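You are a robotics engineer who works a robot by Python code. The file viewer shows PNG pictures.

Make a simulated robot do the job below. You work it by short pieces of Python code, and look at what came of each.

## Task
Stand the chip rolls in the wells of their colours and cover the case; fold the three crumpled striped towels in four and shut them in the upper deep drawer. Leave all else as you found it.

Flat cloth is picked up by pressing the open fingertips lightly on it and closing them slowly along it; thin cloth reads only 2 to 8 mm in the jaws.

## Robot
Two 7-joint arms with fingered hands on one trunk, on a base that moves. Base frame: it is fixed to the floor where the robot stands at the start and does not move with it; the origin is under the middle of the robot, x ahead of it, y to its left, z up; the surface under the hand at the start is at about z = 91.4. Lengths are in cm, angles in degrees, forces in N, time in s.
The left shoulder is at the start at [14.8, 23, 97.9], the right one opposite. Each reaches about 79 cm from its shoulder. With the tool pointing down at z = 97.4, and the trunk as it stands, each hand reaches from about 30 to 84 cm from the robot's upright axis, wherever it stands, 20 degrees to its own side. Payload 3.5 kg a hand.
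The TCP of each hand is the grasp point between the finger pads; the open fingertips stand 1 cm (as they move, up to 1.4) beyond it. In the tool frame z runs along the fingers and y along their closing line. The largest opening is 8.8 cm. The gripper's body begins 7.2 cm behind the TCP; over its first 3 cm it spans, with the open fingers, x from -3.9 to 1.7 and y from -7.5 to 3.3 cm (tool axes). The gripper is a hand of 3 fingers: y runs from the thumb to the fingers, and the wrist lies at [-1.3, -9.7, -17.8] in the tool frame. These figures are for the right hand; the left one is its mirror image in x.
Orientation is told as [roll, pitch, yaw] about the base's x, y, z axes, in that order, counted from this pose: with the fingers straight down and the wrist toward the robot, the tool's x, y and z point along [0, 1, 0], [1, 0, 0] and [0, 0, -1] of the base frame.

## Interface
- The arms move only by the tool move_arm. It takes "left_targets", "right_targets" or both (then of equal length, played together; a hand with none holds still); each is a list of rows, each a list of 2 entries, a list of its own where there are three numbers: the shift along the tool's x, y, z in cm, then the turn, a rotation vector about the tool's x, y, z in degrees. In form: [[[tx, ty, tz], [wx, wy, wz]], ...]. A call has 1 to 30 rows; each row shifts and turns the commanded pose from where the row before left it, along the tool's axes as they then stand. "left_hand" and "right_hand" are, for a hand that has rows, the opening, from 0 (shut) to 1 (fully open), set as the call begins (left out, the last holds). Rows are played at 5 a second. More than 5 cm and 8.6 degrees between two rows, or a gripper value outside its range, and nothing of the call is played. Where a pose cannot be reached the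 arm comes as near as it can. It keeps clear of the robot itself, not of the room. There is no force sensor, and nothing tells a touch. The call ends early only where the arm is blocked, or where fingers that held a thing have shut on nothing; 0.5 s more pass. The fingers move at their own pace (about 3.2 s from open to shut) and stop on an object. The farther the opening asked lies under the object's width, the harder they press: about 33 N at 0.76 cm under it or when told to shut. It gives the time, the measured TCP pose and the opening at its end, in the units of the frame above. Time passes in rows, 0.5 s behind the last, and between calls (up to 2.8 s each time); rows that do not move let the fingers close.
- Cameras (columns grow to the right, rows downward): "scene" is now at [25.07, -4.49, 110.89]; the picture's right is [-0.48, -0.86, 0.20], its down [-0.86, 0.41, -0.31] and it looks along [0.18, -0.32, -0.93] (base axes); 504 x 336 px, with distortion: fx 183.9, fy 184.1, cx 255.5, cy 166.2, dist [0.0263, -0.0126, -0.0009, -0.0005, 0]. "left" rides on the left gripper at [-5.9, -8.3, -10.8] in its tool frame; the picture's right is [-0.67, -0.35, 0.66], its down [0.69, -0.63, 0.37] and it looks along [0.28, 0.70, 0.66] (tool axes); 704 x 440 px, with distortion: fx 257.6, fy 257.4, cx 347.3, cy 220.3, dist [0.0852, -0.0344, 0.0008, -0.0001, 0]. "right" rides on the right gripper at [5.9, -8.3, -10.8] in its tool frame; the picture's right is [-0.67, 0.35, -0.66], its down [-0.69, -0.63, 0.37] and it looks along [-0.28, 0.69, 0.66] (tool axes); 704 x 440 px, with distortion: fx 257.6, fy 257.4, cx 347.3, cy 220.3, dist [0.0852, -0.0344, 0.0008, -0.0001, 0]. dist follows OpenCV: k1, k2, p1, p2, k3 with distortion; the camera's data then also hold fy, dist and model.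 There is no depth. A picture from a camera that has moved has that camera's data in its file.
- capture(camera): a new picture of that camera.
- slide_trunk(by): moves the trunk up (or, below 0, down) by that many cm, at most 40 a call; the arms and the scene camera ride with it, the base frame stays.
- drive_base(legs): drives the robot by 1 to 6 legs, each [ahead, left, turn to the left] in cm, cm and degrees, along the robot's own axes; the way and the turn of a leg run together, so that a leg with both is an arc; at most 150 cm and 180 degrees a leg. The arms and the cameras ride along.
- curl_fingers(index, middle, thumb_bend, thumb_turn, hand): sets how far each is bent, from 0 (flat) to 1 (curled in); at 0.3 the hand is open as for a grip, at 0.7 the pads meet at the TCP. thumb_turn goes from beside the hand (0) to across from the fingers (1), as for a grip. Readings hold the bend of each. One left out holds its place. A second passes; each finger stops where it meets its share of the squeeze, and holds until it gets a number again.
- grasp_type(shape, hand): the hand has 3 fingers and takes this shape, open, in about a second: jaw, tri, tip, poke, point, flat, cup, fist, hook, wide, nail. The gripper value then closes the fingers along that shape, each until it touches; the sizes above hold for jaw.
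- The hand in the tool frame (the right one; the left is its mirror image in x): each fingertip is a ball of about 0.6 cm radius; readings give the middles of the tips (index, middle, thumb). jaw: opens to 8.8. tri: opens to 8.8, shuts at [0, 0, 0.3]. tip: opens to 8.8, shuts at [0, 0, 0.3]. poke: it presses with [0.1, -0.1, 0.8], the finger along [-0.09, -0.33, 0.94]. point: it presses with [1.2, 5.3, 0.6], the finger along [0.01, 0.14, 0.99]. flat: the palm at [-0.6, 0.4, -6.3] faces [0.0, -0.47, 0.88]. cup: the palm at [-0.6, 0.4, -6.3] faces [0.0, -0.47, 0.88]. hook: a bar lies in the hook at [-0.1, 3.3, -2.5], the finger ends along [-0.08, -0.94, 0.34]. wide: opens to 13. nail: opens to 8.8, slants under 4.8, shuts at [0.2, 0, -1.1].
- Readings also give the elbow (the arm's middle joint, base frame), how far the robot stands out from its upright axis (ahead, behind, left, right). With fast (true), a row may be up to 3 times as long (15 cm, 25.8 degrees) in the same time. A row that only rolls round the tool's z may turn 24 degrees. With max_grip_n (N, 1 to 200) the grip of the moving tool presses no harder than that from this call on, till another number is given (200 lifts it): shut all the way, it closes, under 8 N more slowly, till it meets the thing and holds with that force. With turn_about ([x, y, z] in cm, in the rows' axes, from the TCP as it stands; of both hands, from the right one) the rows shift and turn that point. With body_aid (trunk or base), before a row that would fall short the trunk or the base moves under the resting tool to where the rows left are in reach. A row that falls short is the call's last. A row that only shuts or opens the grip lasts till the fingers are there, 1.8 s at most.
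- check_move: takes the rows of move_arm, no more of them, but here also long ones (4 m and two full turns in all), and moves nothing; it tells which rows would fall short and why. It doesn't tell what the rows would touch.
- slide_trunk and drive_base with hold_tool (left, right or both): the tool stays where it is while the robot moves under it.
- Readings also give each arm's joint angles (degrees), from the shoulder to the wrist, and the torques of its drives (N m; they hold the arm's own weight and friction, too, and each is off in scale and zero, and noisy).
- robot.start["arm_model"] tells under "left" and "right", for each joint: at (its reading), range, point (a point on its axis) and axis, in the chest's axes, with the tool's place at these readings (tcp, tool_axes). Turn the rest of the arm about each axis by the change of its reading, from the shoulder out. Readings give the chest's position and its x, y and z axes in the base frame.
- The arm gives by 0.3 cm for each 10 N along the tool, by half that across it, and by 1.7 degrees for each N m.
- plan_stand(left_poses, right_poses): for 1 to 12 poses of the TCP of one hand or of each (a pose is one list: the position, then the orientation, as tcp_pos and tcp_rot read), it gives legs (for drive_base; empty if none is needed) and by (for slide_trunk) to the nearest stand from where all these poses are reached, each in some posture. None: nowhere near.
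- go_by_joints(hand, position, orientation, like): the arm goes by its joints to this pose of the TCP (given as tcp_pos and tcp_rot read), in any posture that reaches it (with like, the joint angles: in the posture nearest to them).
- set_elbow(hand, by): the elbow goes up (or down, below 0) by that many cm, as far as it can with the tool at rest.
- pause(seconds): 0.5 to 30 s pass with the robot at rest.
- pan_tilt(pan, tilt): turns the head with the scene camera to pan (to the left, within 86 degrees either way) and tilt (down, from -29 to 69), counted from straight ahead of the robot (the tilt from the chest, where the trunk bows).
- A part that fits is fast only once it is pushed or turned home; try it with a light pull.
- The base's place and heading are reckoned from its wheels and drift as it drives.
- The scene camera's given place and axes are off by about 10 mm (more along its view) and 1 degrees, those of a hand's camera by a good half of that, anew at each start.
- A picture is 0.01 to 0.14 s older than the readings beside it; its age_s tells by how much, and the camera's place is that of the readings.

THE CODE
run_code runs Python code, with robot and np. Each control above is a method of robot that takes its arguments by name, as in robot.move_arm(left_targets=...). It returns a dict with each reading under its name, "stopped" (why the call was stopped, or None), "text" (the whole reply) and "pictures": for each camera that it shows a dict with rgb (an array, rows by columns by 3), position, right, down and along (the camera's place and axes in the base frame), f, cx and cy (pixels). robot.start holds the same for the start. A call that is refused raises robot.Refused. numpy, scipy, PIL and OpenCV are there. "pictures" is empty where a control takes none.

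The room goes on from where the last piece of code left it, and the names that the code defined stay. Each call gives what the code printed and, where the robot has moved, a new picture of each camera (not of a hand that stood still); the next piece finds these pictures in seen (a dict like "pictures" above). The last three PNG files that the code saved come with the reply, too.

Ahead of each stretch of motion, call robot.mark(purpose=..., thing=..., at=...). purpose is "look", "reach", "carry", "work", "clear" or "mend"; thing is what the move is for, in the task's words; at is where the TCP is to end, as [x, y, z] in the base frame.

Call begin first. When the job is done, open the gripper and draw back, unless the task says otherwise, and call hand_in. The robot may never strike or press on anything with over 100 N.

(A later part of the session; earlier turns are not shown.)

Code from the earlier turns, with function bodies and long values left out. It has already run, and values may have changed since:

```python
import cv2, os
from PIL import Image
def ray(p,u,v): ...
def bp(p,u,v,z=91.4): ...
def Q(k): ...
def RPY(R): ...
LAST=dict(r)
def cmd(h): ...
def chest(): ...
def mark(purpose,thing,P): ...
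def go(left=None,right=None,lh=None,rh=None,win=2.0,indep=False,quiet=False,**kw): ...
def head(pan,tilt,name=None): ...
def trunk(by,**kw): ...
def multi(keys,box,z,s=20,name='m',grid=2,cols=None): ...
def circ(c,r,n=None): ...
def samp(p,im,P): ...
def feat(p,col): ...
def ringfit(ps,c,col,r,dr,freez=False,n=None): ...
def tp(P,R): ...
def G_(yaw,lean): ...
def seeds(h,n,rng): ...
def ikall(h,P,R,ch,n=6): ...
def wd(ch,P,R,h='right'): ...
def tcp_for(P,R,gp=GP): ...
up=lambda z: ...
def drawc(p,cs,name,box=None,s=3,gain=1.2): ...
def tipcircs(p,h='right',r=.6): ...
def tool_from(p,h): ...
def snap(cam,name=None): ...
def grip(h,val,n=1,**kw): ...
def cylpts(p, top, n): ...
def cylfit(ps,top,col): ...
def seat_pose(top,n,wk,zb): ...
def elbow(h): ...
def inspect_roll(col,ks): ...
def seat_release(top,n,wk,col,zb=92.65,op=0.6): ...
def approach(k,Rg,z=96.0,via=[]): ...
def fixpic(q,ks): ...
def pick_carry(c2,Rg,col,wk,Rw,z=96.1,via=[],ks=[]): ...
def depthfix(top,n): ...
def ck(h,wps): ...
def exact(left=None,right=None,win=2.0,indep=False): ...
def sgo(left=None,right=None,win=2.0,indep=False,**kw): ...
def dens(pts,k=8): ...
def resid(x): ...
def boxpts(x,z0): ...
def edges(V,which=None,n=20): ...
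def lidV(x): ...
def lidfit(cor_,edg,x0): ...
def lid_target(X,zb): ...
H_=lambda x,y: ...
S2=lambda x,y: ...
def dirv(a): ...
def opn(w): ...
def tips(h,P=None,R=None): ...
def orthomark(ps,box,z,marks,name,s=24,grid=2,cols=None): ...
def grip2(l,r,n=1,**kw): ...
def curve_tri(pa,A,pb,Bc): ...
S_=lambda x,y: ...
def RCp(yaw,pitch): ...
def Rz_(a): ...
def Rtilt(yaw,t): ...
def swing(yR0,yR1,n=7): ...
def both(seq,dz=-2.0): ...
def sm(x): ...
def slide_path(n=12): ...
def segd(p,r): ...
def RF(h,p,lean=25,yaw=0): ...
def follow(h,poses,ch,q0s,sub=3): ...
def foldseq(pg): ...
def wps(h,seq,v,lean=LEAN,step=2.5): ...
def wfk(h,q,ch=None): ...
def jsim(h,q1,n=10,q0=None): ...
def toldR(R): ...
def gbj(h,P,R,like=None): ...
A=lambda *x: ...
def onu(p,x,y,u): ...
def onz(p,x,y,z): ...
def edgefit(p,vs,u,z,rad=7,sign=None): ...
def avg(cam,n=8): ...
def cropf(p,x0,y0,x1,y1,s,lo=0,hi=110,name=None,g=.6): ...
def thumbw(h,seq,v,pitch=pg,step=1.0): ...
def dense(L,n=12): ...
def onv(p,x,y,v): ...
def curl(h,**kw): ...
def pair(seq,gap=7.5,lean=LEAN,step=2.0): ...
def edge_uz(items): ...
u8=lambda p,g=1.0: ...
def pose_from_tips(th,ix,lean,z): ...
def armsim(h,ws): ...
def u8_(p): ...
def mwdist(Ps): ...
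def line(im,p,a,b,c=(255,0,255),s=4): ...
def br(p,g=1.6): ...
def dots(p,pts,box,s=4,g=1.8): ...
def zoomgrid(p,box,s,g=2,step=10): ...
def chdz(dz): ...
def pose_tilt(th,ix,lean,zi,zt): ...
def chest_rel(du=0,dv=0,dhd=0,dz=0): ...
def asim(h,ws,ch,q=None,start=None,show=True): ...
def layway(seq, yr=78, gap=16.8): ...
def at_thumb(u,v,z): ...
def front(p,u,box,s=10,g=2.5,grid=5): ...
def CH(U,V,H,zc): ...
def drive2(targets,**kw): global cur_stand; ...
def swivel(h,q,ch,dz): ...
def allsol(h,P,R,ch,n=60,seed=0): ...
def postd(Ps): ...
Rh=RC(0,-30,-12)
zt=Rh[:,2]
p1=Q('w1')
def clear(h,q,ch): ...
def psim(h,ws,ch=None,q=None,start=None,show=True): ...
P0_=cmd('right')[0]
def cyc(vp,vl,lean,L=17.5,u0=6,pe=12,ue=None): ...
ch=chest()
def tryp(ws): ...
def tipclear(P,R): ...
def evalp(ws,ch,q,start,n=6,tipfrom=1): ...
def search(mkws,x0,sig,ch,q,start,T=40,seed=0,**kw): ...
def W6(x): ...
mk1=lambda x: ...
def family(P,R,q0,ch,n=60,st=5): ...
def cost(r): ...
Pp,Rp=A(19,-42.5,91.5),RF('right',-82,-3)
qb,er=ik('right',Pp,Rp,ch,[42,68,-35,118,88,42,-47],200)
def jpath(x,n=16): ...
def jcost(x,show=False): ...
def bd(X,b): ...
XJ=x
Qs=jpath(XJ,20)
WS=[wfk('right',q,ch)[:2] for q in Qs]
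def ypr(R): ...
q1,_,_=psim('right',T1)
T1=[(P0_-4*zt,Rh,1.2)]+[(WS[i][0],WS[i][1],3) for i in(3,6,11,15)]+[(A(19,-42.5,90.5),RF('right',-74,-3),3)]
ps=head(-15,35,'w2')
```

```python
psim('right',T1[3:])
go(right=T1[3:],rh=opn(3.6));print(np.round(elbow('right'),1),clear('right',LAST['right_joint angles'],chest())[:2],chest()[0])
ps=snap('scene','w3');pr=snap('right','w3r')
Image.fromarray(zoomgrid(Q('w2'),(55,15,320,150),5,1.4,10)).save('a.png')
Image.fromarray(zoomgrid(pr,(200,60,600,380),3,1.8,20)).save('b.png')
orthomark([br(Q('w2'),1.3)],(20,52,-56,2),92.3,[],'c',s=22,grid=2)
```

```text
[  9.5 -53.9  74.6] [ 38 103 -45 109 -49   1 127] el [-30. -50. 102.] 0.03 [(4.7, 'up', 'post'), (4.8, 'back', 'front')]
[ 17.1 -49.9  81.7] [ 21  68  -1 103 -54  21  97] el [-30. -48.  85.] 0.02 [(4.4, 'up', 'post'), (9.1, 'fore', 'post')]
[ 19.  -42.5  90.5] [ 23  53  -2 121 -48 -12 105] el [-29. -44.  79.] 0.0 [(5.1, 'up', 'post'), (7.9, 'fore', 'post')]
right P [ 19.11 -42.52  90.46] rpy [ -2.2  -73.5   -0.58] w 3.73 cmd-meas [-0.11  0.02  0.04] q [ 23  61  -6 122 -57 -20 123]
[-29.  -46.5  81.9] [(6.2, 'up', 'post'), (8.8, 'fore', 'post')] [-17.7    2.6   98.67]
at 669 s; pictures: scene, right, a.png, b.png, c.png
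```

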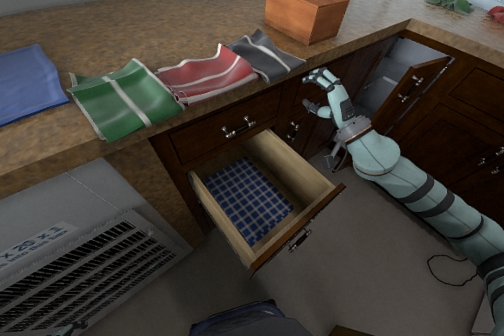

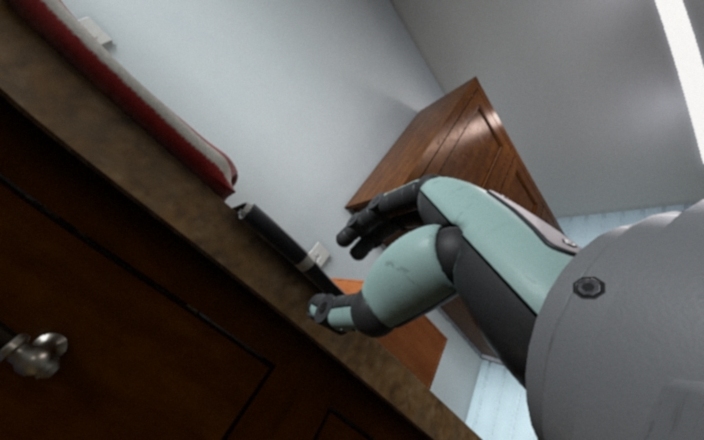

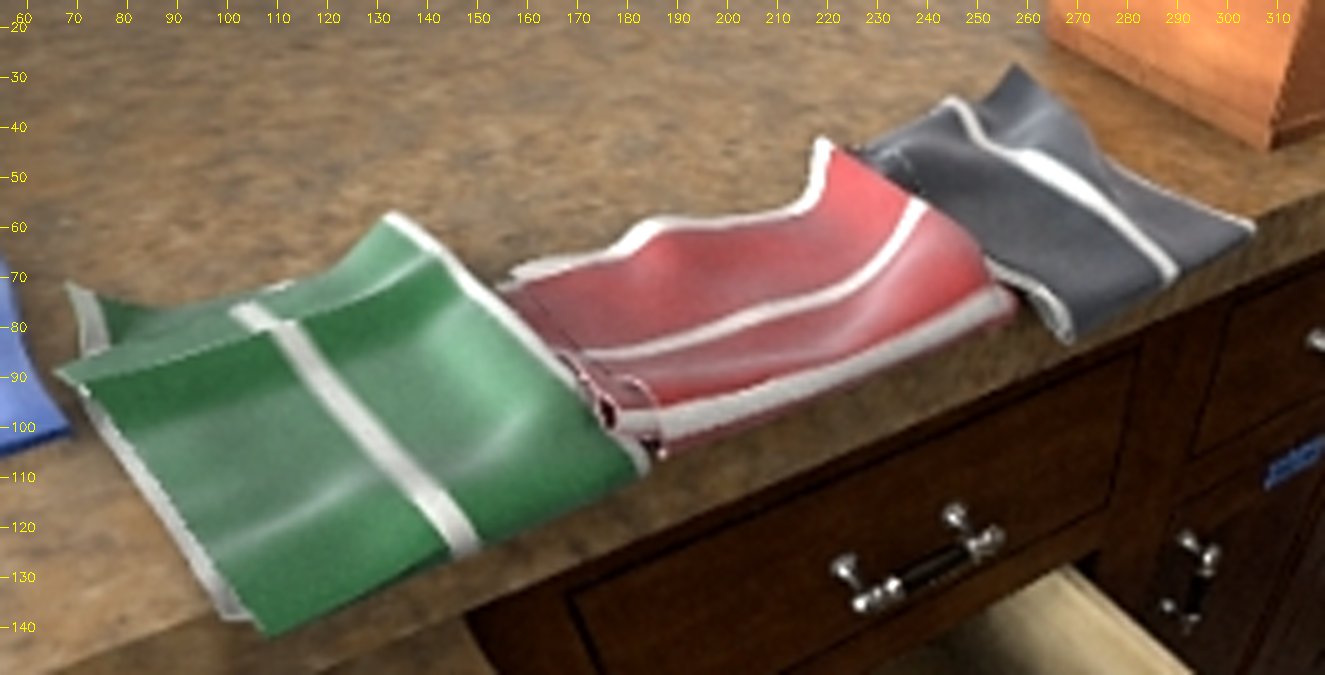

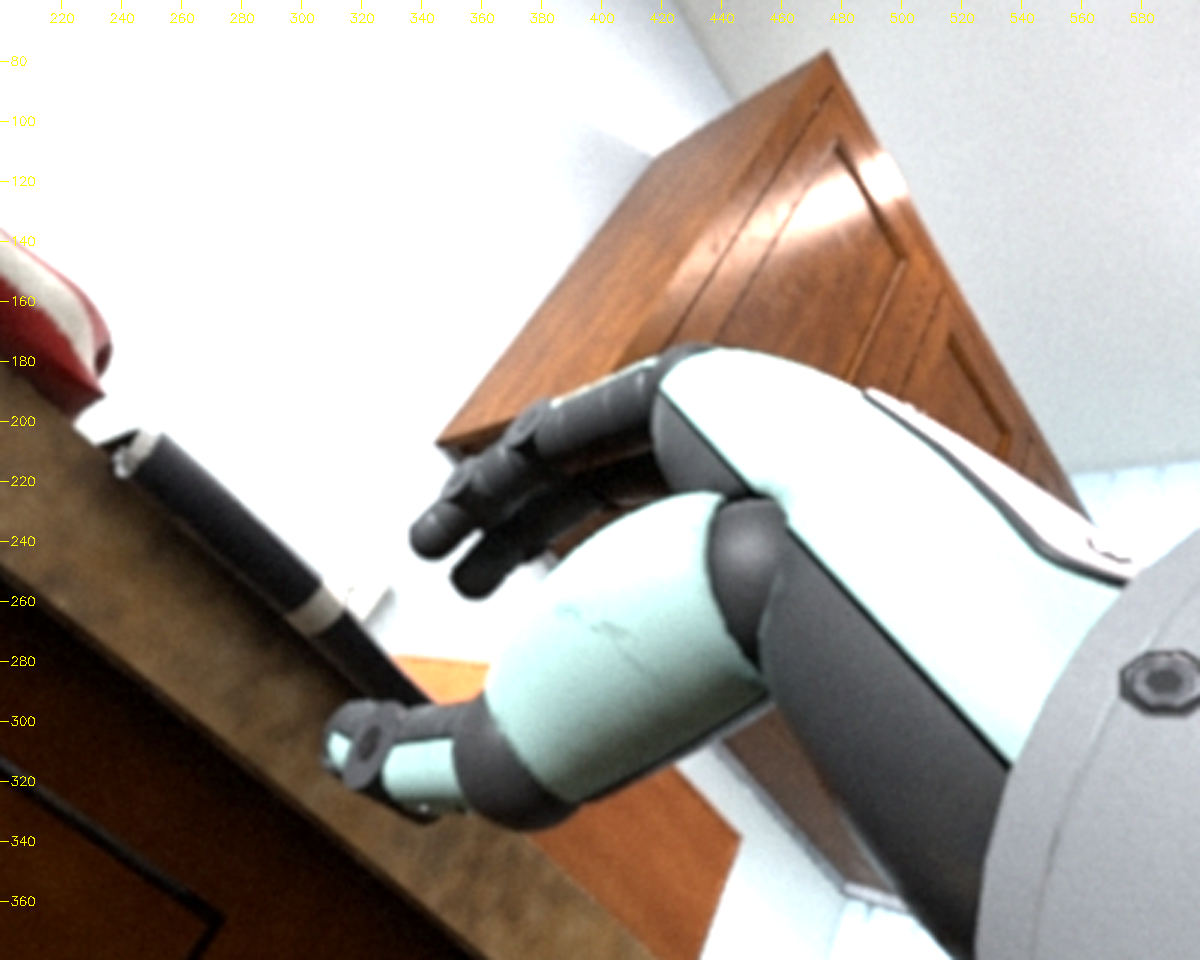

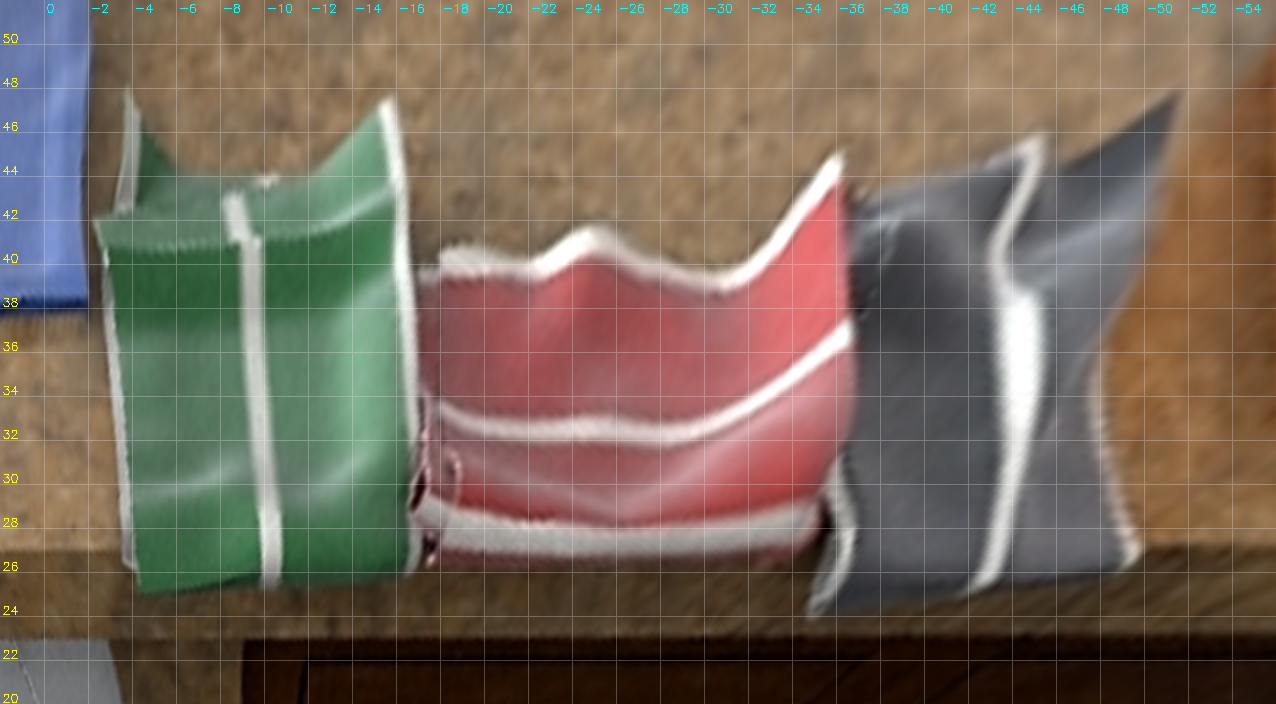

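```python
s_,h_=Q('w2'),Q('w3r')
def t2(a,b):
    o=[np.array(s_['position']),np.array(h_['position'])];d=[ray(s_,*a),ray(h_,*b)];d=[x/np.linalg.norm(x) for x in d]
    M=sum(np.eye(3)-np.outer(x,x) for x in d);X=np.linalg.solve(M,sum((np.eye(3)-np.outer(x,x))@y for x,y in zip(d,o)));return np.round(X,2),round(float(np.linalg.norm(np.cross(d[0],X-o[0]))),2)
print('left end',t2((268,82),(247,207)),'stripe',t2((289,69),(310,257)),'red r',t2((257,76),(235,178)))
for xy in((225,200),(150,136),(345,298)):print('edge',onu(h_,*xy,28.4))
for xy in((200,250),(300,333)):print('slab bottom',onu(h_,*xy,28.4))
for u in(25.5,26.5):print(u,onu(h_,310,257,u),onu(h_,301,268,u))
Rk=RF('right',-74,-3);print(np.round(tips('right',A(0,0,0),Rk),2))
Image.fromarray(dots(s_,tips('right'),(280,50,360,130),8,1.6)*0+dots(Q('w3'),tips('right'),(280,50,360,130),8,1.6)).save('a.png')
```

```text
left end (array([ 25.53, -36.41,  91.29]), 0.04) stripe (array([ 25.96, -43.07,  92.03]), 0.13) red r (array([ 26.88, -34.24,  92.71]), 0.11)
edge [ 28.4  -35.    91.39]
edge [ 28.4  -28.57  91.28]
edge [ 28.4  -49.55  92.14]
slab bottom [ 28.4  -36.51  87.35]
slab bottom [ 28.4  -47.48  87.09]
25.5 [ 25.5  -42.8   91.79] [ 25.5  -42.76  90.61]
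26.5 [ 26.5  -43.16  92.12] [ 26.5  -43.12  90.88]
[[ 0.95  0.47  2.18]
 [ 0.94 -0.99  2.21]
 [-0.47 -0.08 -2.26]]
at 669 s; pictures: a.png
```

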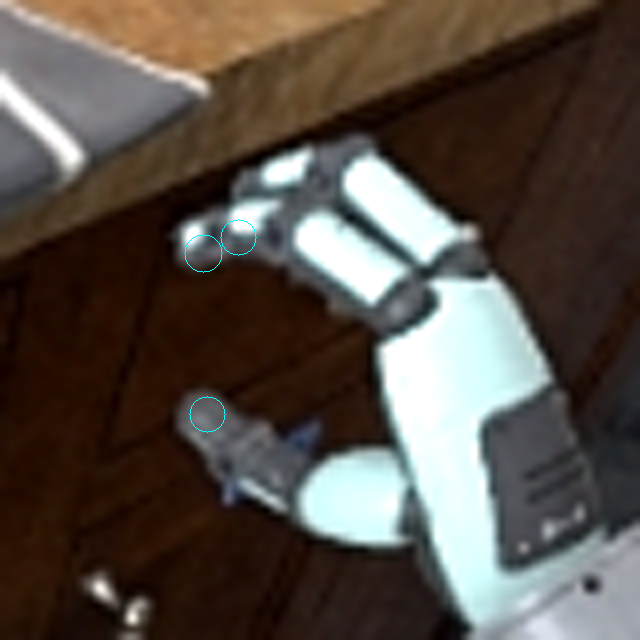

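```python
def pickws(v,R,uc=26.0):
    th=tips('right',A(0,0,0),R)[2]
    return [(A(uc-2,v,89.8)-th,R,1.8),(A(27.0,v,90.0)-th,R,1.0),(A(27.15,v,91.1)-th,R,.8),(A(27.4,v,92.3)-th,R,.7),(A(28.3,v,92.75)-th,R,.6)]
PK=pickws(-42.9,Rk)
def carry(vp,vl,lean,L=17,u0=6,pe=12,l2=None):
    l2=lean if l2 is None else l2
    return [(A(26,vp,99),RF('right',-58,lean),1.8),(A(20,vp,91.5+L-3),RF('right',-38,lean),1.8),(A(13,(vp+vl)/2,96),RF('right',-22,lean),2.2),(A(u0+2,vl,78),RF('right',0,l2),2.5),(A(u0+1.5,vl,45.3+L+3),RF('right',pe,l2),2)]
def lay(vl,lean,L=17,u0=6,pe=12,zf=45.3):
    return [(A(u0+3,vl,zf+L),RF('right',pe,lean),1.2),(A(u0+2+L/2,vl,zf+1+L/2),RF('right',pe,lean),1.4),(A(u0+L+1,vl,zf+2.2),RF('right',pe,lean),1.4)]
psim('right',PK+carry(-42.9,-38,-3)+lay(-38,-3));print()
for l in(-12,5):psim('right',pickws(-42.9,RF('right',-74,l))[-1:]+carry(-42.9,-38,l)+lay(-38,l));print()
```

```text
[ 24.5 -42.8  92.1] [ 37  60 -15 113 -52 -21 120] el [-23. -47.  83.] 0.02 [(6.9, 'up', 'post'), (9.5, 'fore', 'post')]
[ 27.5 -42.8  92.3] [ 44  58 -19 108 -52 -20 119] el [-20. -47.  83.] 0.0 [(5.7, 'back', 'slab'), (10.1, 'back', 'cab')]
[ 27.6 -42.8  93.4] [ 45  59 -20 108 -48 -21 118] el [-20. -48.  84.] 0.01 [(5.7, 'back', 'slab'), (10.2, 'back', 'cab')]
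[ 27.9 -42.8  94.6] [ 48  61 -22 108 -44 -22 117] el [-20. -48.  85.] 0.01 [(6.1, 'back', 'slab'), (10.3, 'collar', 'slab')]
[ 28.8 -42.8  95. ] [ 50  61 -23 107 -43 -22 116] el [-19. -48.  85.] 0.0 [(6.1, 'back', 'slab'), (9.4, 'collar', 'slab')]
[ 26.  -42.9  99. ] [ 71  87 -45 116   1 -29 104] el [-22. -51. 100.] 0.01 [(6.8, 'back', 'slab'), (9.8, 'collar', 'slab')]
[ 20.  -42.9 105.5] [111 102 -69 117  81 -36  49] el [-26. -49. 108.] 0.02 [(9.3, 'up', 'post'), (13.0, 'fore', 'post')]
[ 13.  -40.4  96. ] [108 110 -73 131  88 -44  49] el [-30. -49. 108.] 0.02 [(6.2, 'up', 'post'), (9.4, 'fore', 'post')]
[  8. -38.  78.] [ 94 101 -84 137  72 -51  62] el [-26. -50. 105.] 0.0 [(6.3, 'up', 'post'), (9.6, 'fore', 'post')]
[  7.5 -38.   65.3] [ 84  85 -91 124  64 -52  65] el [-19. -51.  99.] 0.0 [(5.9, 'back', 'frontin'), (5.9, 'back', 'rwall')]
[  9.  -38.   62.3] [ 82  79 -92 118  60 -50  66] el [-17. -51.  97.] 0.0 [(4.4, 'back', 'rwall'), (4.6, 'cam', 'front')]
[ 16.5 -38.   54.8] [ 80  61 -93  94  61 -43  59] el [-10. -48.  91.] 0.03 [(2.4, 'collar', 'rwall'), (3.9, 'back', 'rwall')]
[ 24.  -38.   47.5] [ 79  40 -95  58  76 -32  36] el [ -4. -41.  85.] 0.02 [(2.0, 'wr', 'rwall'), (2.2, 'collar', 'rwall')]

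[ 28.8 -42.8  95. ] [ 52  61 -27 110 -32 -37 107] el [-18. -48.  85.] 0.01 [(6.0, 'back', 'slab'), (9.1, 'cam', 'slab')]
[ 26.  -42.9  99. ] [ 67  82 -38 119  11 -43  93] el [-21. -51.  97.] 0.0 [(6.7, 'back', 'slab'), (9.6, 'cam', 'slab')]
[ 20.  -42.9 105.5] [ 94  98 -48 121  72 -51  59] el [-25. -50. 107.] 0.01 [(10.2, 'up', 'post'), (14.6, 'fore', 'post')]
[ 13.  -40.4  96. ] [ 90 108 -52 135  80 -55  60] el [-29. -49. 108.] 0.02 [(7.1, 'up', 'post'), (10.6, 'fore', 'post')]
[  8. -38.  78.] [ 77  97 -64 140  69 -67  69] el [-25. -51. 103.] 0.0 [(7.2, 'up', 'post'), (10.8, 'fore', 'post')]
[  7.5 -38.   65.3] [ 69  81 -73 127  62 -70  68] el [-20. -51.  95.] 0.0 [(5.8, 'back', 'frontin'), (6.3, 'back', 'front')]
[  9.  -38.   62.3] [ 68  76 -74 121  58 -69  67] el [-18. -51.  93.] 0.0 [(3.4, 'cam', 'front'), (4.3, 'cam', 'frontin')]
[ 16.5 -38.   54.8] [ 68  58 -76  96  55 -61  59] el [-12. -47.  87.] 0.03 [(2.0, 'cam', 'frontin'), (2.5, 'cam', 'front')]
[ 24.  -38.   47.5] [ 71  38 -78  62  57 -47  43] el [ -5. -40.  82.] 0.0 [(4.0, 'fore', 'front'), (4.2, 'collar', 'rwall')]

[ 28.8 -42.8  95. ] [ 47  55 -14 102 -60  -5 124] el [-18. -47.  83.] 0.01 [(6.0, 'back', 'slab'), (9.1, 'collar', 'slab')]
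[ 26.  -42.9  99. ] [ 73  89 -48 112 -18 -16 122] el [-22. -51. 100.] 0.02 [(6.7, 'back', 'slab'), (9.7, 'collar', 'slab')]
[ 20.  -42.9 105.5] [ 158  102 -124  113   97  -21   30] el [-27. -48. 111.] 0.03 [(8.4, 'up', 'post'), (11.6, 'fore', 'post')]
[ 13.  -40.4  96. ] [ 158  112 -127  127   98  -38   37] el [-31. -49. 108.] 0.02 [(5.7, 'up', 'post'), (9.0, 'fore', 'post')]
[  8. -38.  78.] [ 141  100 -139  132   74  -32   55] el [-26. -49. 109.] 0.01 [(5.7, 'up', 'post'), (9.1, 'fore', 'post')]
[  7.5 -38.   65.3] [ 118   80 -134  120   57  -25   72] el [-15. -49. 106.] 0.01 [(5.0, 'back', 'rwall'), (5.8, 'back', 'frontin')]
[  9.  -38.   62.3] [ 111   75 -130  114   52  -24   76] el [-13. -49. 104.] 0.01 [(3.4, 'back', 'rwall'), (4.6, 'collar', 'front')]
[ 16.5 -38.   54.8] [ 103   55 -129   90   56  -13   74] el [ -5. -46.  98.] 0.01 [(0.6, 'collar', 'rwall'), (2.6, 'back', 'rwall')]
[ 24.  -38.   47.5] [  96   29 -144   53   15   11  122] el [  2. -37.  90.] 0.03 [(-0.5, 'wr', 'rwall'), (0.1, 'fore', 'rwall')]
at 669 s; pictures: none, as the robot has not moved
```

```python
Rk=RF('right',-74,-5);PK=pickws(-42.9,Rk)
mark('reach','dark striped towel',PK[-1][0])
sgo(right=PK,win=1.0)
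ps=snap('scene','w4');pr=snap('right','w4r');print(np.round(tips('right'),2))
Image.fromarray(dots(ps,tips('right'),(225,15,345,110),8,1.6)).save('a.png')
Image.fromarray(dots(pr,tips('right'),(170,120,470,380),3,2.0)).save('b.png')
```

```text
right P [ 28.96 -42.79  94.97] rpy [ -4.7  -74.    -0.18] w 3.73 cmd-meas [-0.18 -0.02  0.04] q [ 50  61 -24 109 -39 -26 112]
[[ 29.88 -42.4   97.  ]
 [ 29.82 -43.86  97.03]
 [ 28.43 -42.94  92.56]]
at 672 s; pictures: scene, right, a.png, b.png
```

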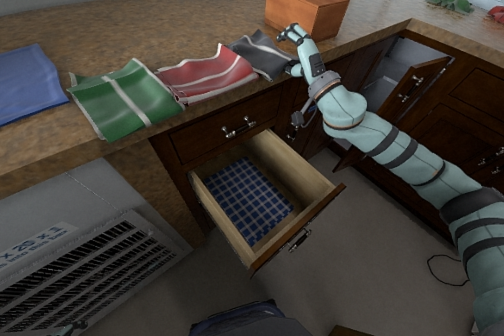

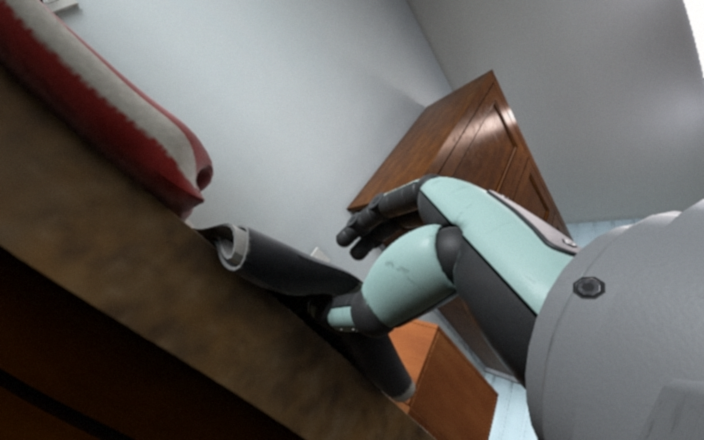

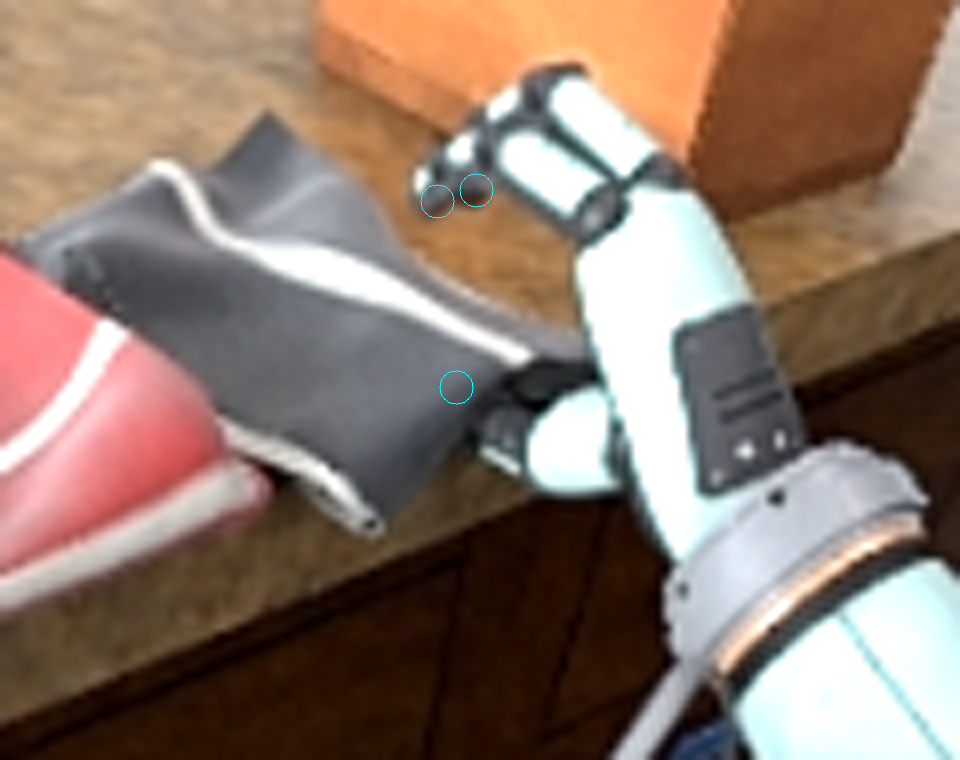

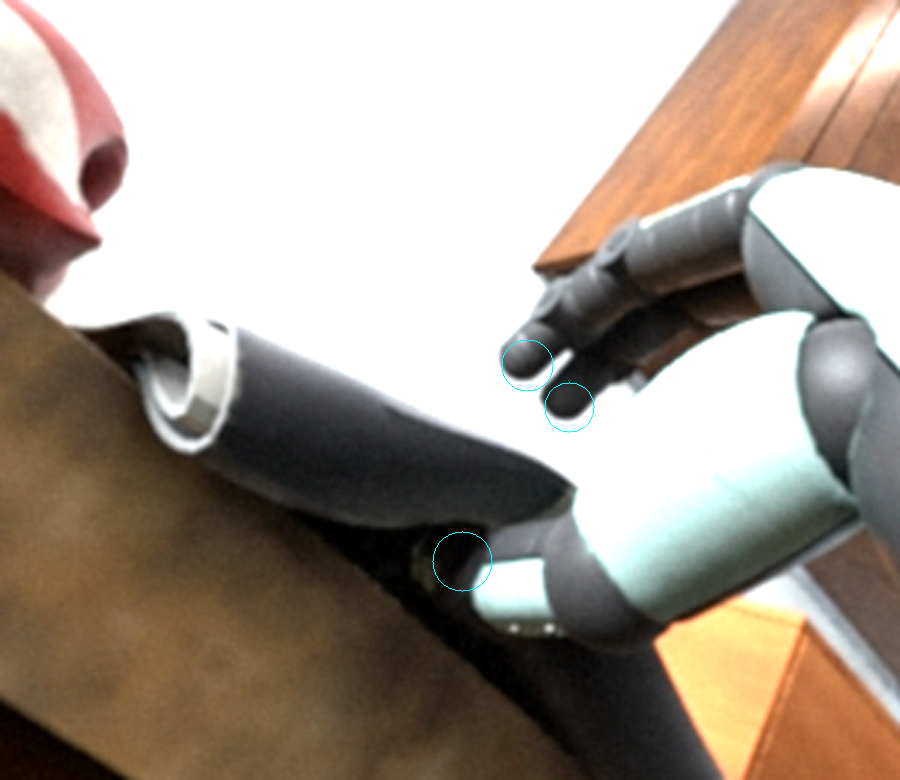

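```python
Pk=cmd('right')[0]
go(right=[(Pk+A(-.1,0,-1.1),Rk,.18)],rh=0,max_grip_n=14,win=1.0);grip('right',0)
ps=snap('scene','w5');pr=snap('right','w5r');print(np.round(tips('right'),2))
Image.fromarray(dots(ps,tips('right'),(225,15,345,110),8,1.6)).save('a.png')
Image.fromarray(dots(pr,tips('right'),(170,120,470,380),3,2.0)).save('b.png')
```

```text
right P [ 28.81 -42.87  93.82] rpy [ -4.7  -74.    -0.18] w 0.0 cmd-meas [-0.13  0.06  0.09] q [ 48  60 -22 108 -42 -25 113]
right w 0.0 [[0.46, 0.32, 0.39], [-0.74, 0.52, 0.51], [0.05, -0.86, 0.46]] t 675.9
[[ 29.28 -42.51  93.86]
 [ 29.35 -43.72  94.04]
 [ 28.99 -42.92  92.71]]
at 676 s; pictures: scene, right, a.png, b.png
```

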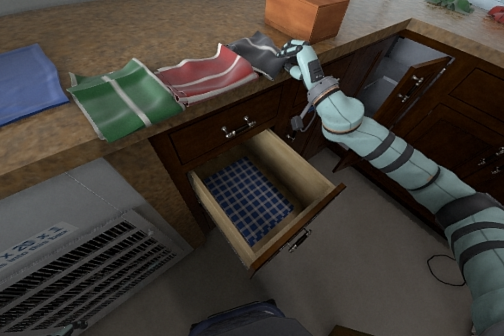

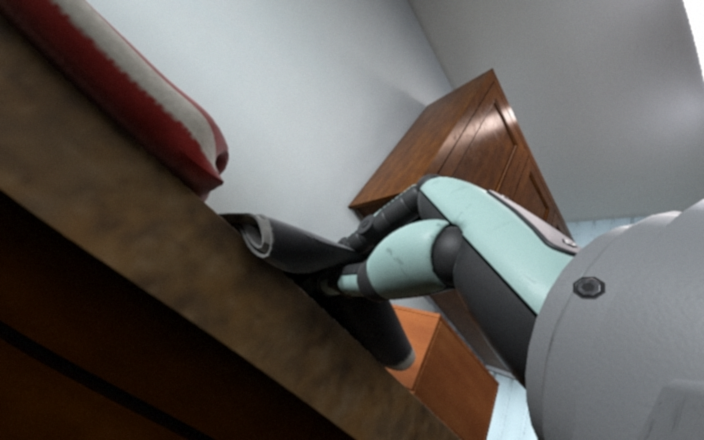

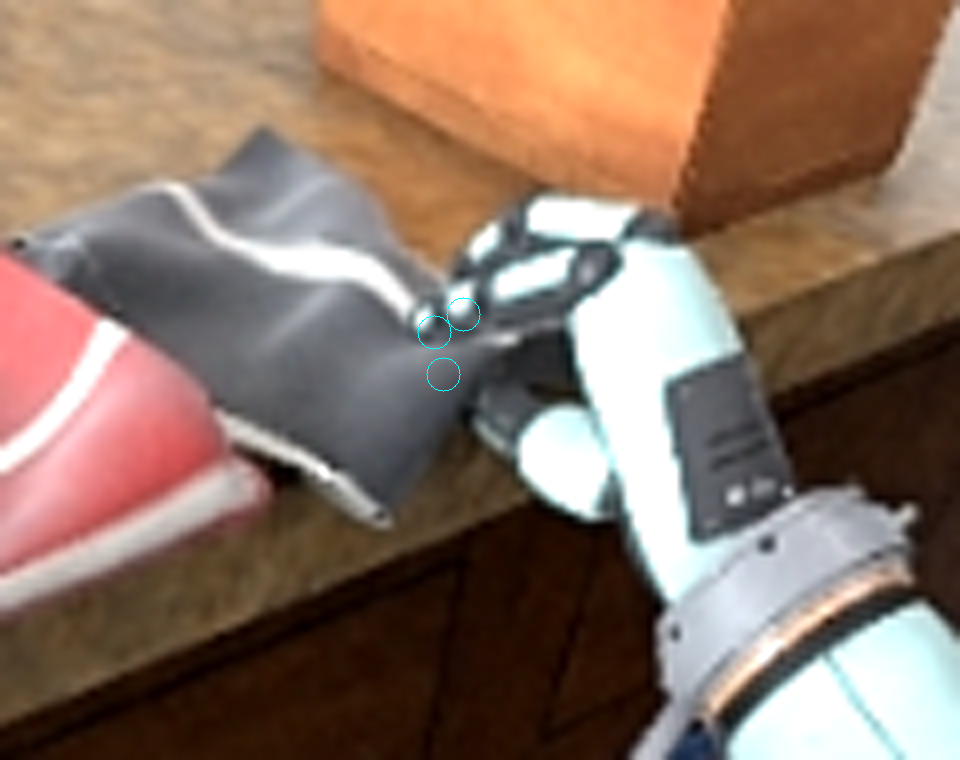

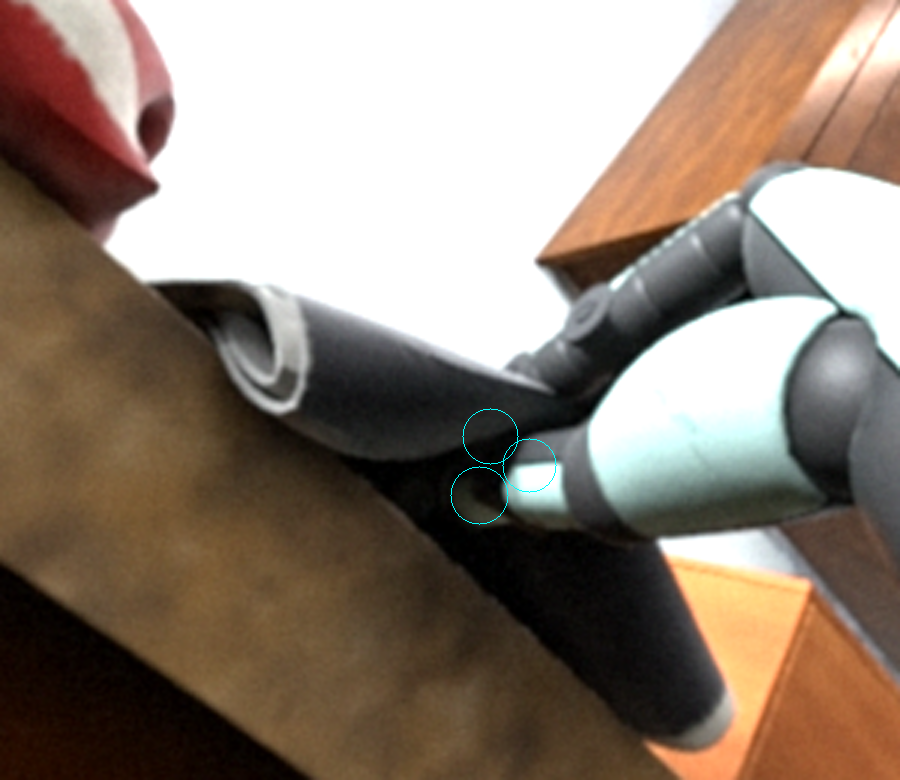

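```python
CY=carry(-42.9,-38,-5)
mark('carry','dark striped towel',A(24,-38,47.5))
sgo(right=[(A(26,-42.9,99),RF('right',-58,-5),1.0),(A(22,-42.9,104.5),RF('right',-42,-5),.9)],win=1.5)
print(np.round(elbow('right'),1),clear('right',LAST['right_joint angles'],chest())[:2])
ps=snap('scene','w6');pr=snap('right','w6r')
Image.fromarray(zoomgrid(ps,(200,0,380,120),6,1.6,20)).save('a.png')
Image.fromarray(cv2.resize(br(pr,1.8)['rgb'],None,fx=1.6,fy=1.6,interpolation=cv2.INTER_CUBIC)).save('b.png')
```

```text
right P [ 22.17 -42.92 104.41] rpy [ -4.9  -41.9    0.02] w 0.0 cmd-meas [-0.17  0.02  0.09] q [100  99 -59 118  65 -36  61]
[-24.6 -50.1 106.9] [(10.3, 'up', 'post'), (14.6, 'fore', 'post')]
at 679 s; pictures: scene, right, a.png, b.png
```

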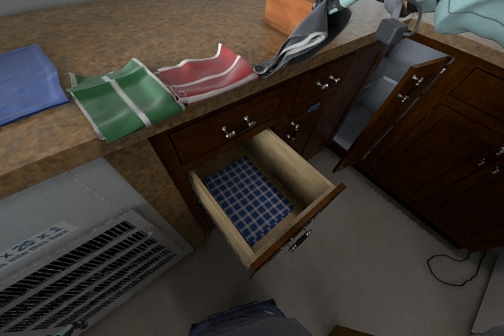

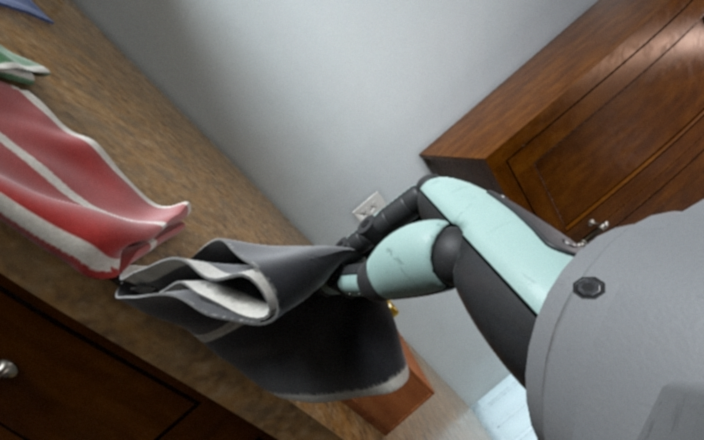

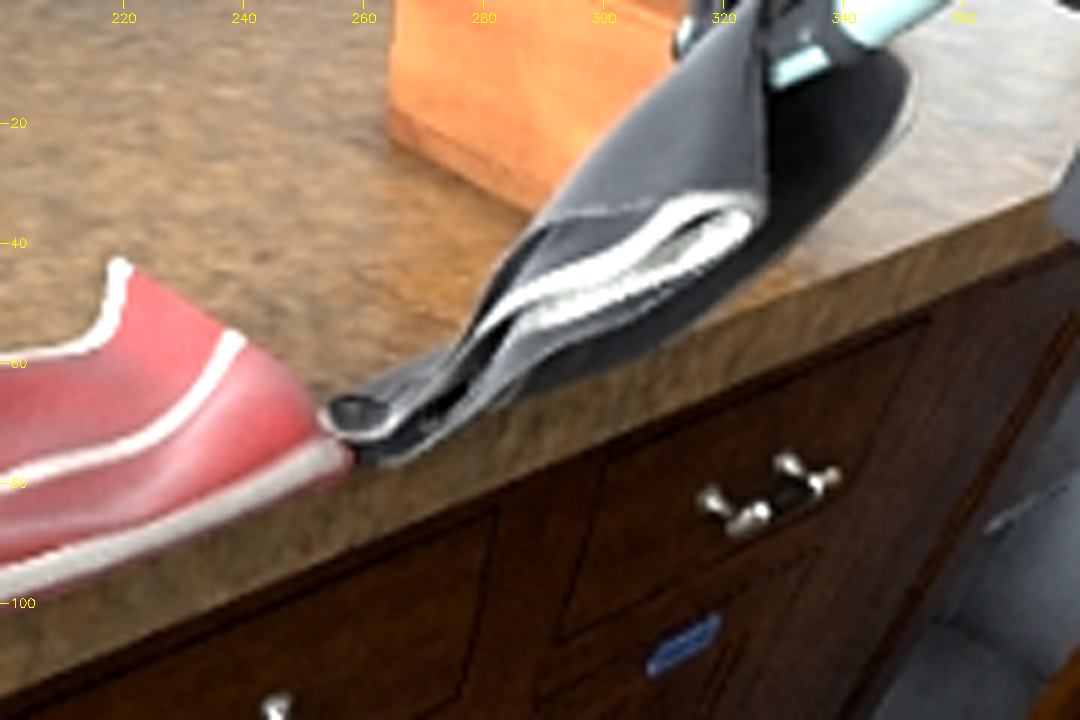

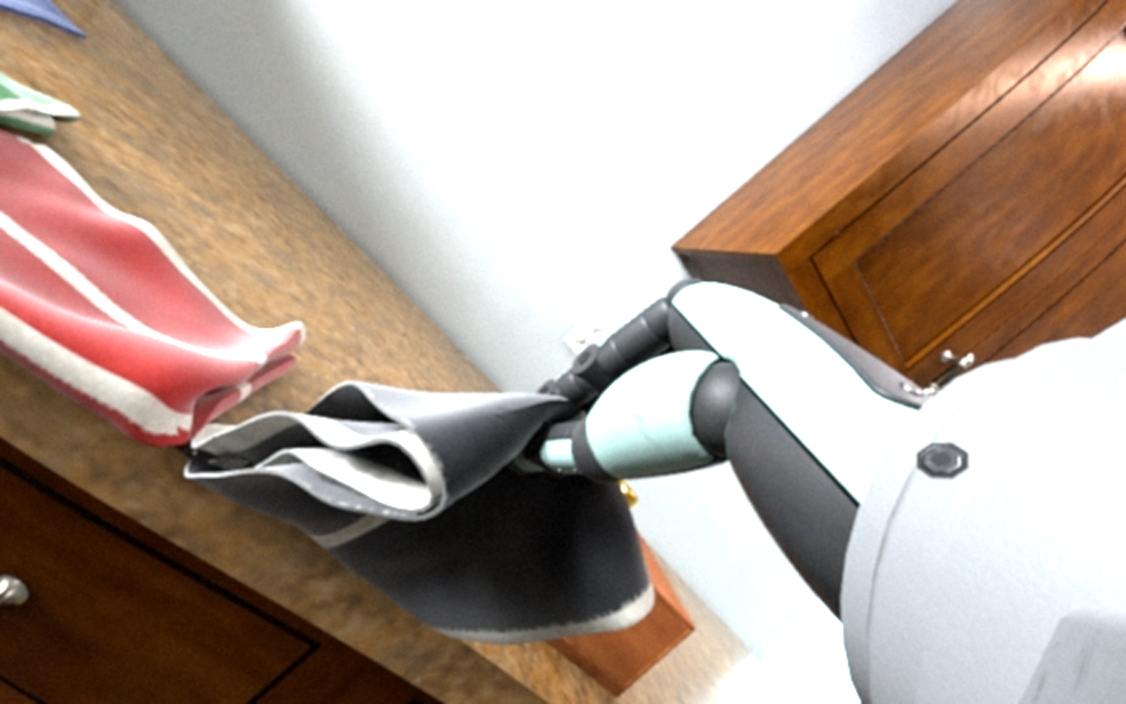

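```python
ws=[(A(18.5,-43.5,107),RF('right',-33,-5),.9),(A(13,-42,101),RF('right',-22,-5),1.3),(A(10.5,-38.5,84),RF('right',-6,-5),1.8),(A(10,-38,70),RF('right',4,-5),1.8)]
psim('right',ws)
sgo(right=ws,win=2.5)
print(np.round(elbow('right'),1),clear('right',LAST['right_joint angles'],chest())[:2],chest()[0])
ps=snap('scene','w7');pr=snap('right','w7r')
Image.fromarray(zoomgrid(ps,(180,90,380,280),5,1.8,10)).save('a.png')
Image.fromarray(cv2.resize(br(pr,1.8)['rgb'],None,fx=1.6,fy=1.6,interpolation=cv2.INTER_CUBIC)).save('b.png')
```

```text
[ 18.5 -43.5 107. ] [108 102 -60 115  94 -48  43] el [-26. -49. 108.] 0.0 [(9.3, 'up', 'post'), (13.1, 'fore', 'post')]
[ 13. -42. 101.] [106 110 -62 125 101 -53  43] el [-30. -49. 109.] 0.01 [(6.4, 'up', 'post'), (9.6, 'fore', 'post')]
[ 10.5 -38.5  84. ] [ 93 103 -72 136  79 -54  60] el [-27. -50. 106.] 0.0 [(6.4, 'up', 'post'), (9.6, 'fore', 'post')]
[ 10. -38.  70.] [ 80  88 -80 128  62 -55  68] el [-21. -51. 100.] 0.0 [(9.4, 'up', 'post'), (13.7, 'fore', 'post')]
right P [ 10.01 -38.    69.96] rpy [-5.    4.3   0.22] w 0.0 cmd-meas [-0.01 -0.    0.04] q [ 83  89 -82 129  62 -55  68]
[-20.9 -51.3 100.4] [(10.0, 'back', 'rwall'), (10.5, 'back', 'front')] [-17.66   2.59  98.66]
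at 687 s; pictures: scene, right, a.png, b.png
```

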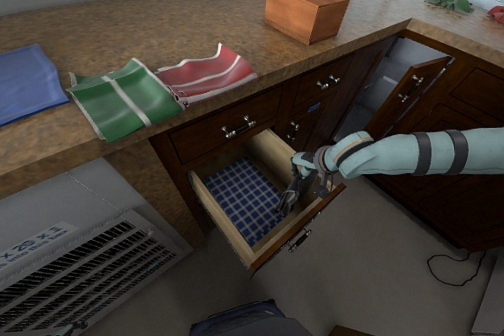

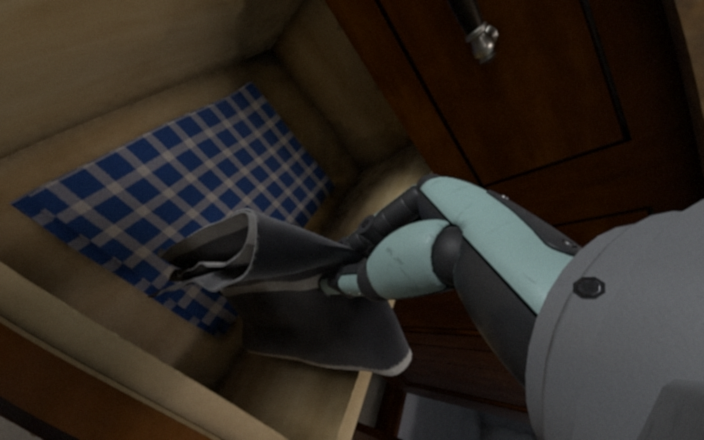

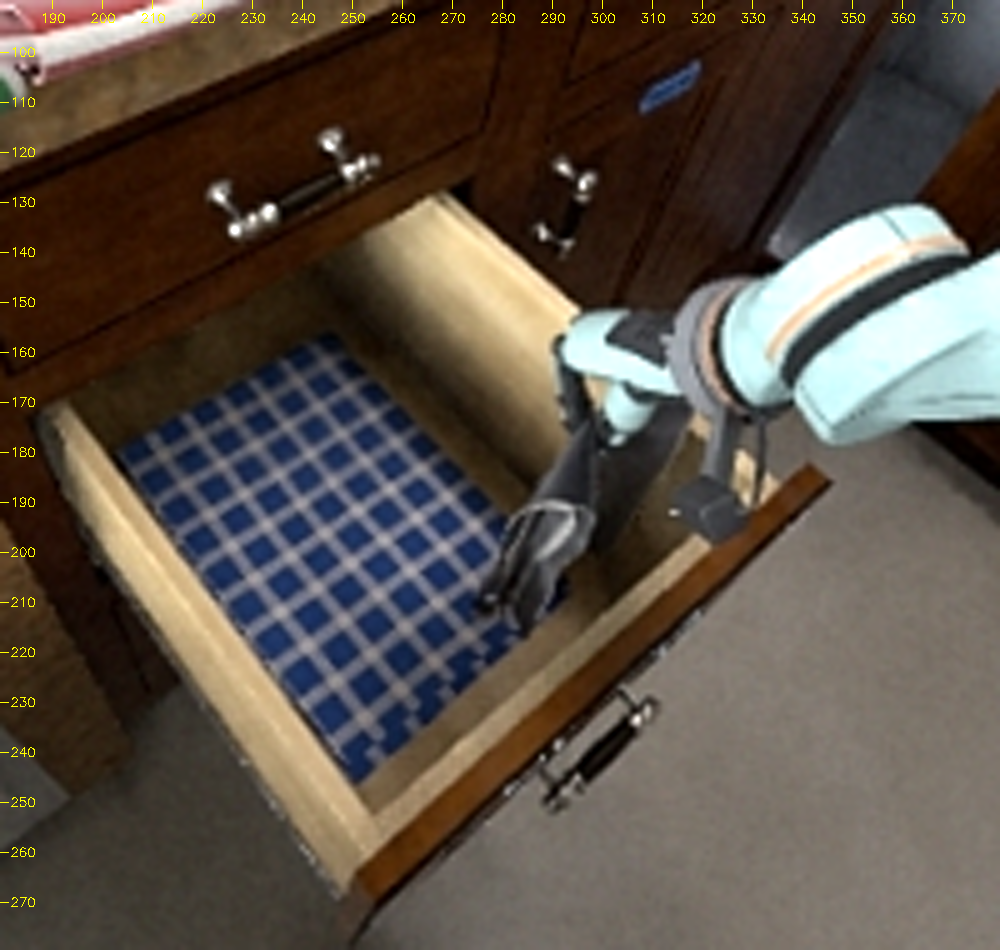

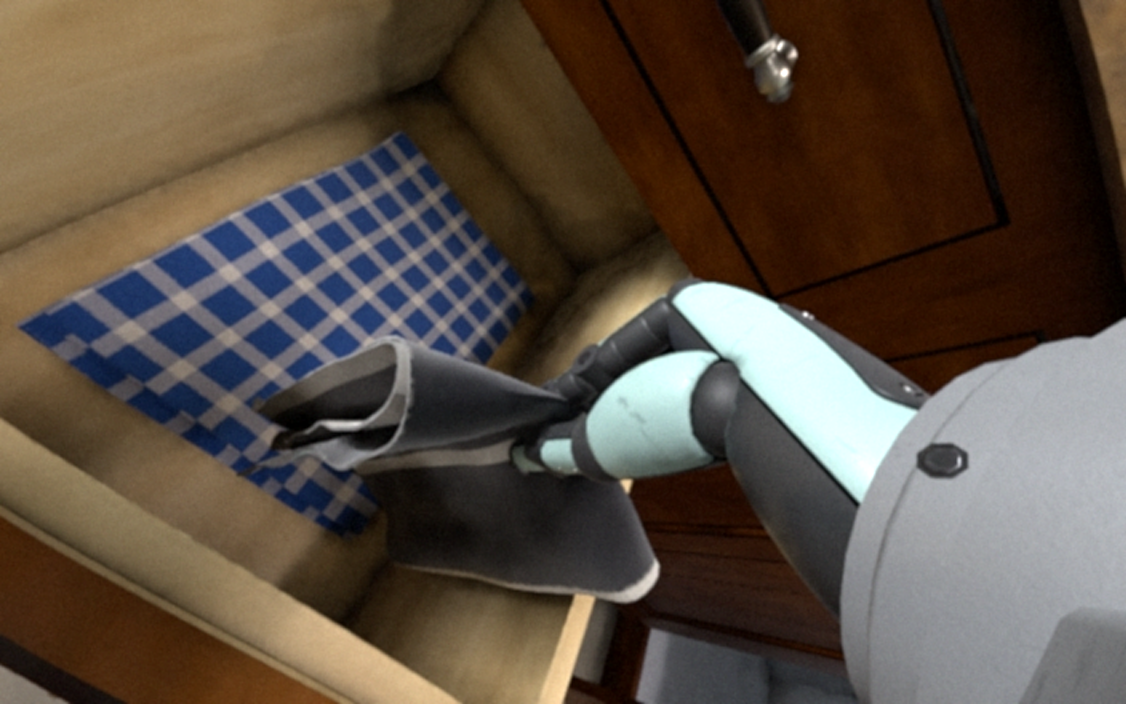

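```python
s_,h_=Q('w7'),Q('w7r')
print('BL1',t2((275.5,211),(159,253)),'BL2',t2((284,216),(150,297)),'BR',t2((299,202),(244,350)),'TL',t2((297,193),(220,292)),'TR',t2((318,175),(400,372)))
print('check far right',t2((246,156.5),(335,186)),'near right',t2((293,207),(218,335)),'near left',t2((251,246),(12.5,203)))
for n,xy in(('back left',(272,50)),('back right',(361,170)),('left near',(0,158)),('front right',(215,390))):print(n,np.round(bp(h_,*xy,45),1),np.round(bp(h_,*xy,45.8),1))
print('rwall top',np.round(bp(h_,362,372,67),1),np.round(bp(h_,338,439,67),1))
```

```text
BL1 (array([  8.32, -30.72,  56.94]), 0.34) BL2 (array([  5.83, -32.79,  54.65]), 0.21) BR (array([  8.19, -47.41,  42.22]), 0.05) TL (array([  5.72, -33.38,  70.39]), 0.64) TR (array([  5.72, -39.29,  74.92]), 0.07)
check far right (array([ 38.47, -41.88,  46.61]), 0.13) near right (array([  7.6 , -42.2 ,  45.21]), 0.12) near left (array([  6.66, -19.73,  45.68]), 0.0)
back left [ 50.8 -16.1  45. ] [ 49.7 -16.4  45.8]
back right [ 50.5 -45.3  45. ] [ 49.5 -44.9  45.8]
left near [  8.9 -15.8  45. ] [  8.8 -16.1  45.8]
front right [  3.1 -46.   45. ] [  3.1 -45.7  45.8]
rwall top [  7.6 -45.4  67. ] [  3.8 -45.3  67. ]
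at 687 s; pictures: none, as the robot has not moved
```

```python
vl=-38
LY=[(A(8.6,vl,64.5),RF('right',12,-5),1.3),(A(10.5,vl,61.3),RF('right',15,-5),1.0),(A(18.5,vl,54),RF('right',16,-5),1.1),(A(25,vl,47.9),RF('right',16,-5),1.0)]
q,W,Cm=psim('right',LY)
if W<.1 and Cm>1.5:
    sgo(right=LY,win=1.5)
    print(np.round(elbow('right'),1),clear('right',LAST['right_joint angles'],chest())[:2],chest()[0])
    ps=snap('scene','w8');pr=snap('right','w8r')
    Image.fromarray(zoomgrid(ps,(180,110,350,280),6,2.0,10)).save('a.png')
    Image.fromarray(cv2.resize(br(pr,2.2)['rgb'],None,fx=1.6,fy=1.6,interpolation=cv2.INTER_CUBIC)).save('b.png')
```

```text
[  8.6 -38.   64.5] [ 80  82 -86 122  63 -56  66] el [-19. -51.  98.] 0.01 [(5.6, 'back', 'rwall'), (6.3, 'back', 'frontin')]
[ 10.5 -38.   61.3] [ 80  75 -88 114  66 -56  63] el [-16. -50.  95.] 0.01 [(4.3, 'back', 'rwall'), (4.3, 'cam', 'front')]
[ 18.5 -38.   54. ] [ 79  55 -89  86  70 -49  52] el [ -8. -46.  90.] 0.0 [(2.7, 'collar', 'rwall'), (4.2, 'back', 'rwall')]
[ 25.  -38.   47.9] [ 78  36 -88  52  81 -42  30] el [ -3. -39.  84.] 0.01 [(2.6, 'collar', 'rwall'), (4.2, 'back', 'rwall')]
right P [ 25.05 -37.94  47.82] rpy [-5.1  16.5   0.12] w 0.0 cmd-meas [-0.05 -0.06  0.08] q [ 78  36 -87  54  80 -43  31]
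[ -2.9 -39.9  84.4] [(2.9, 'collar', 'rwall'), (2.9, 'wr', 'rwall')] [-17.6    2.63  98.71]
at 694 s; pictures: scene, right, a.png, b.png
```

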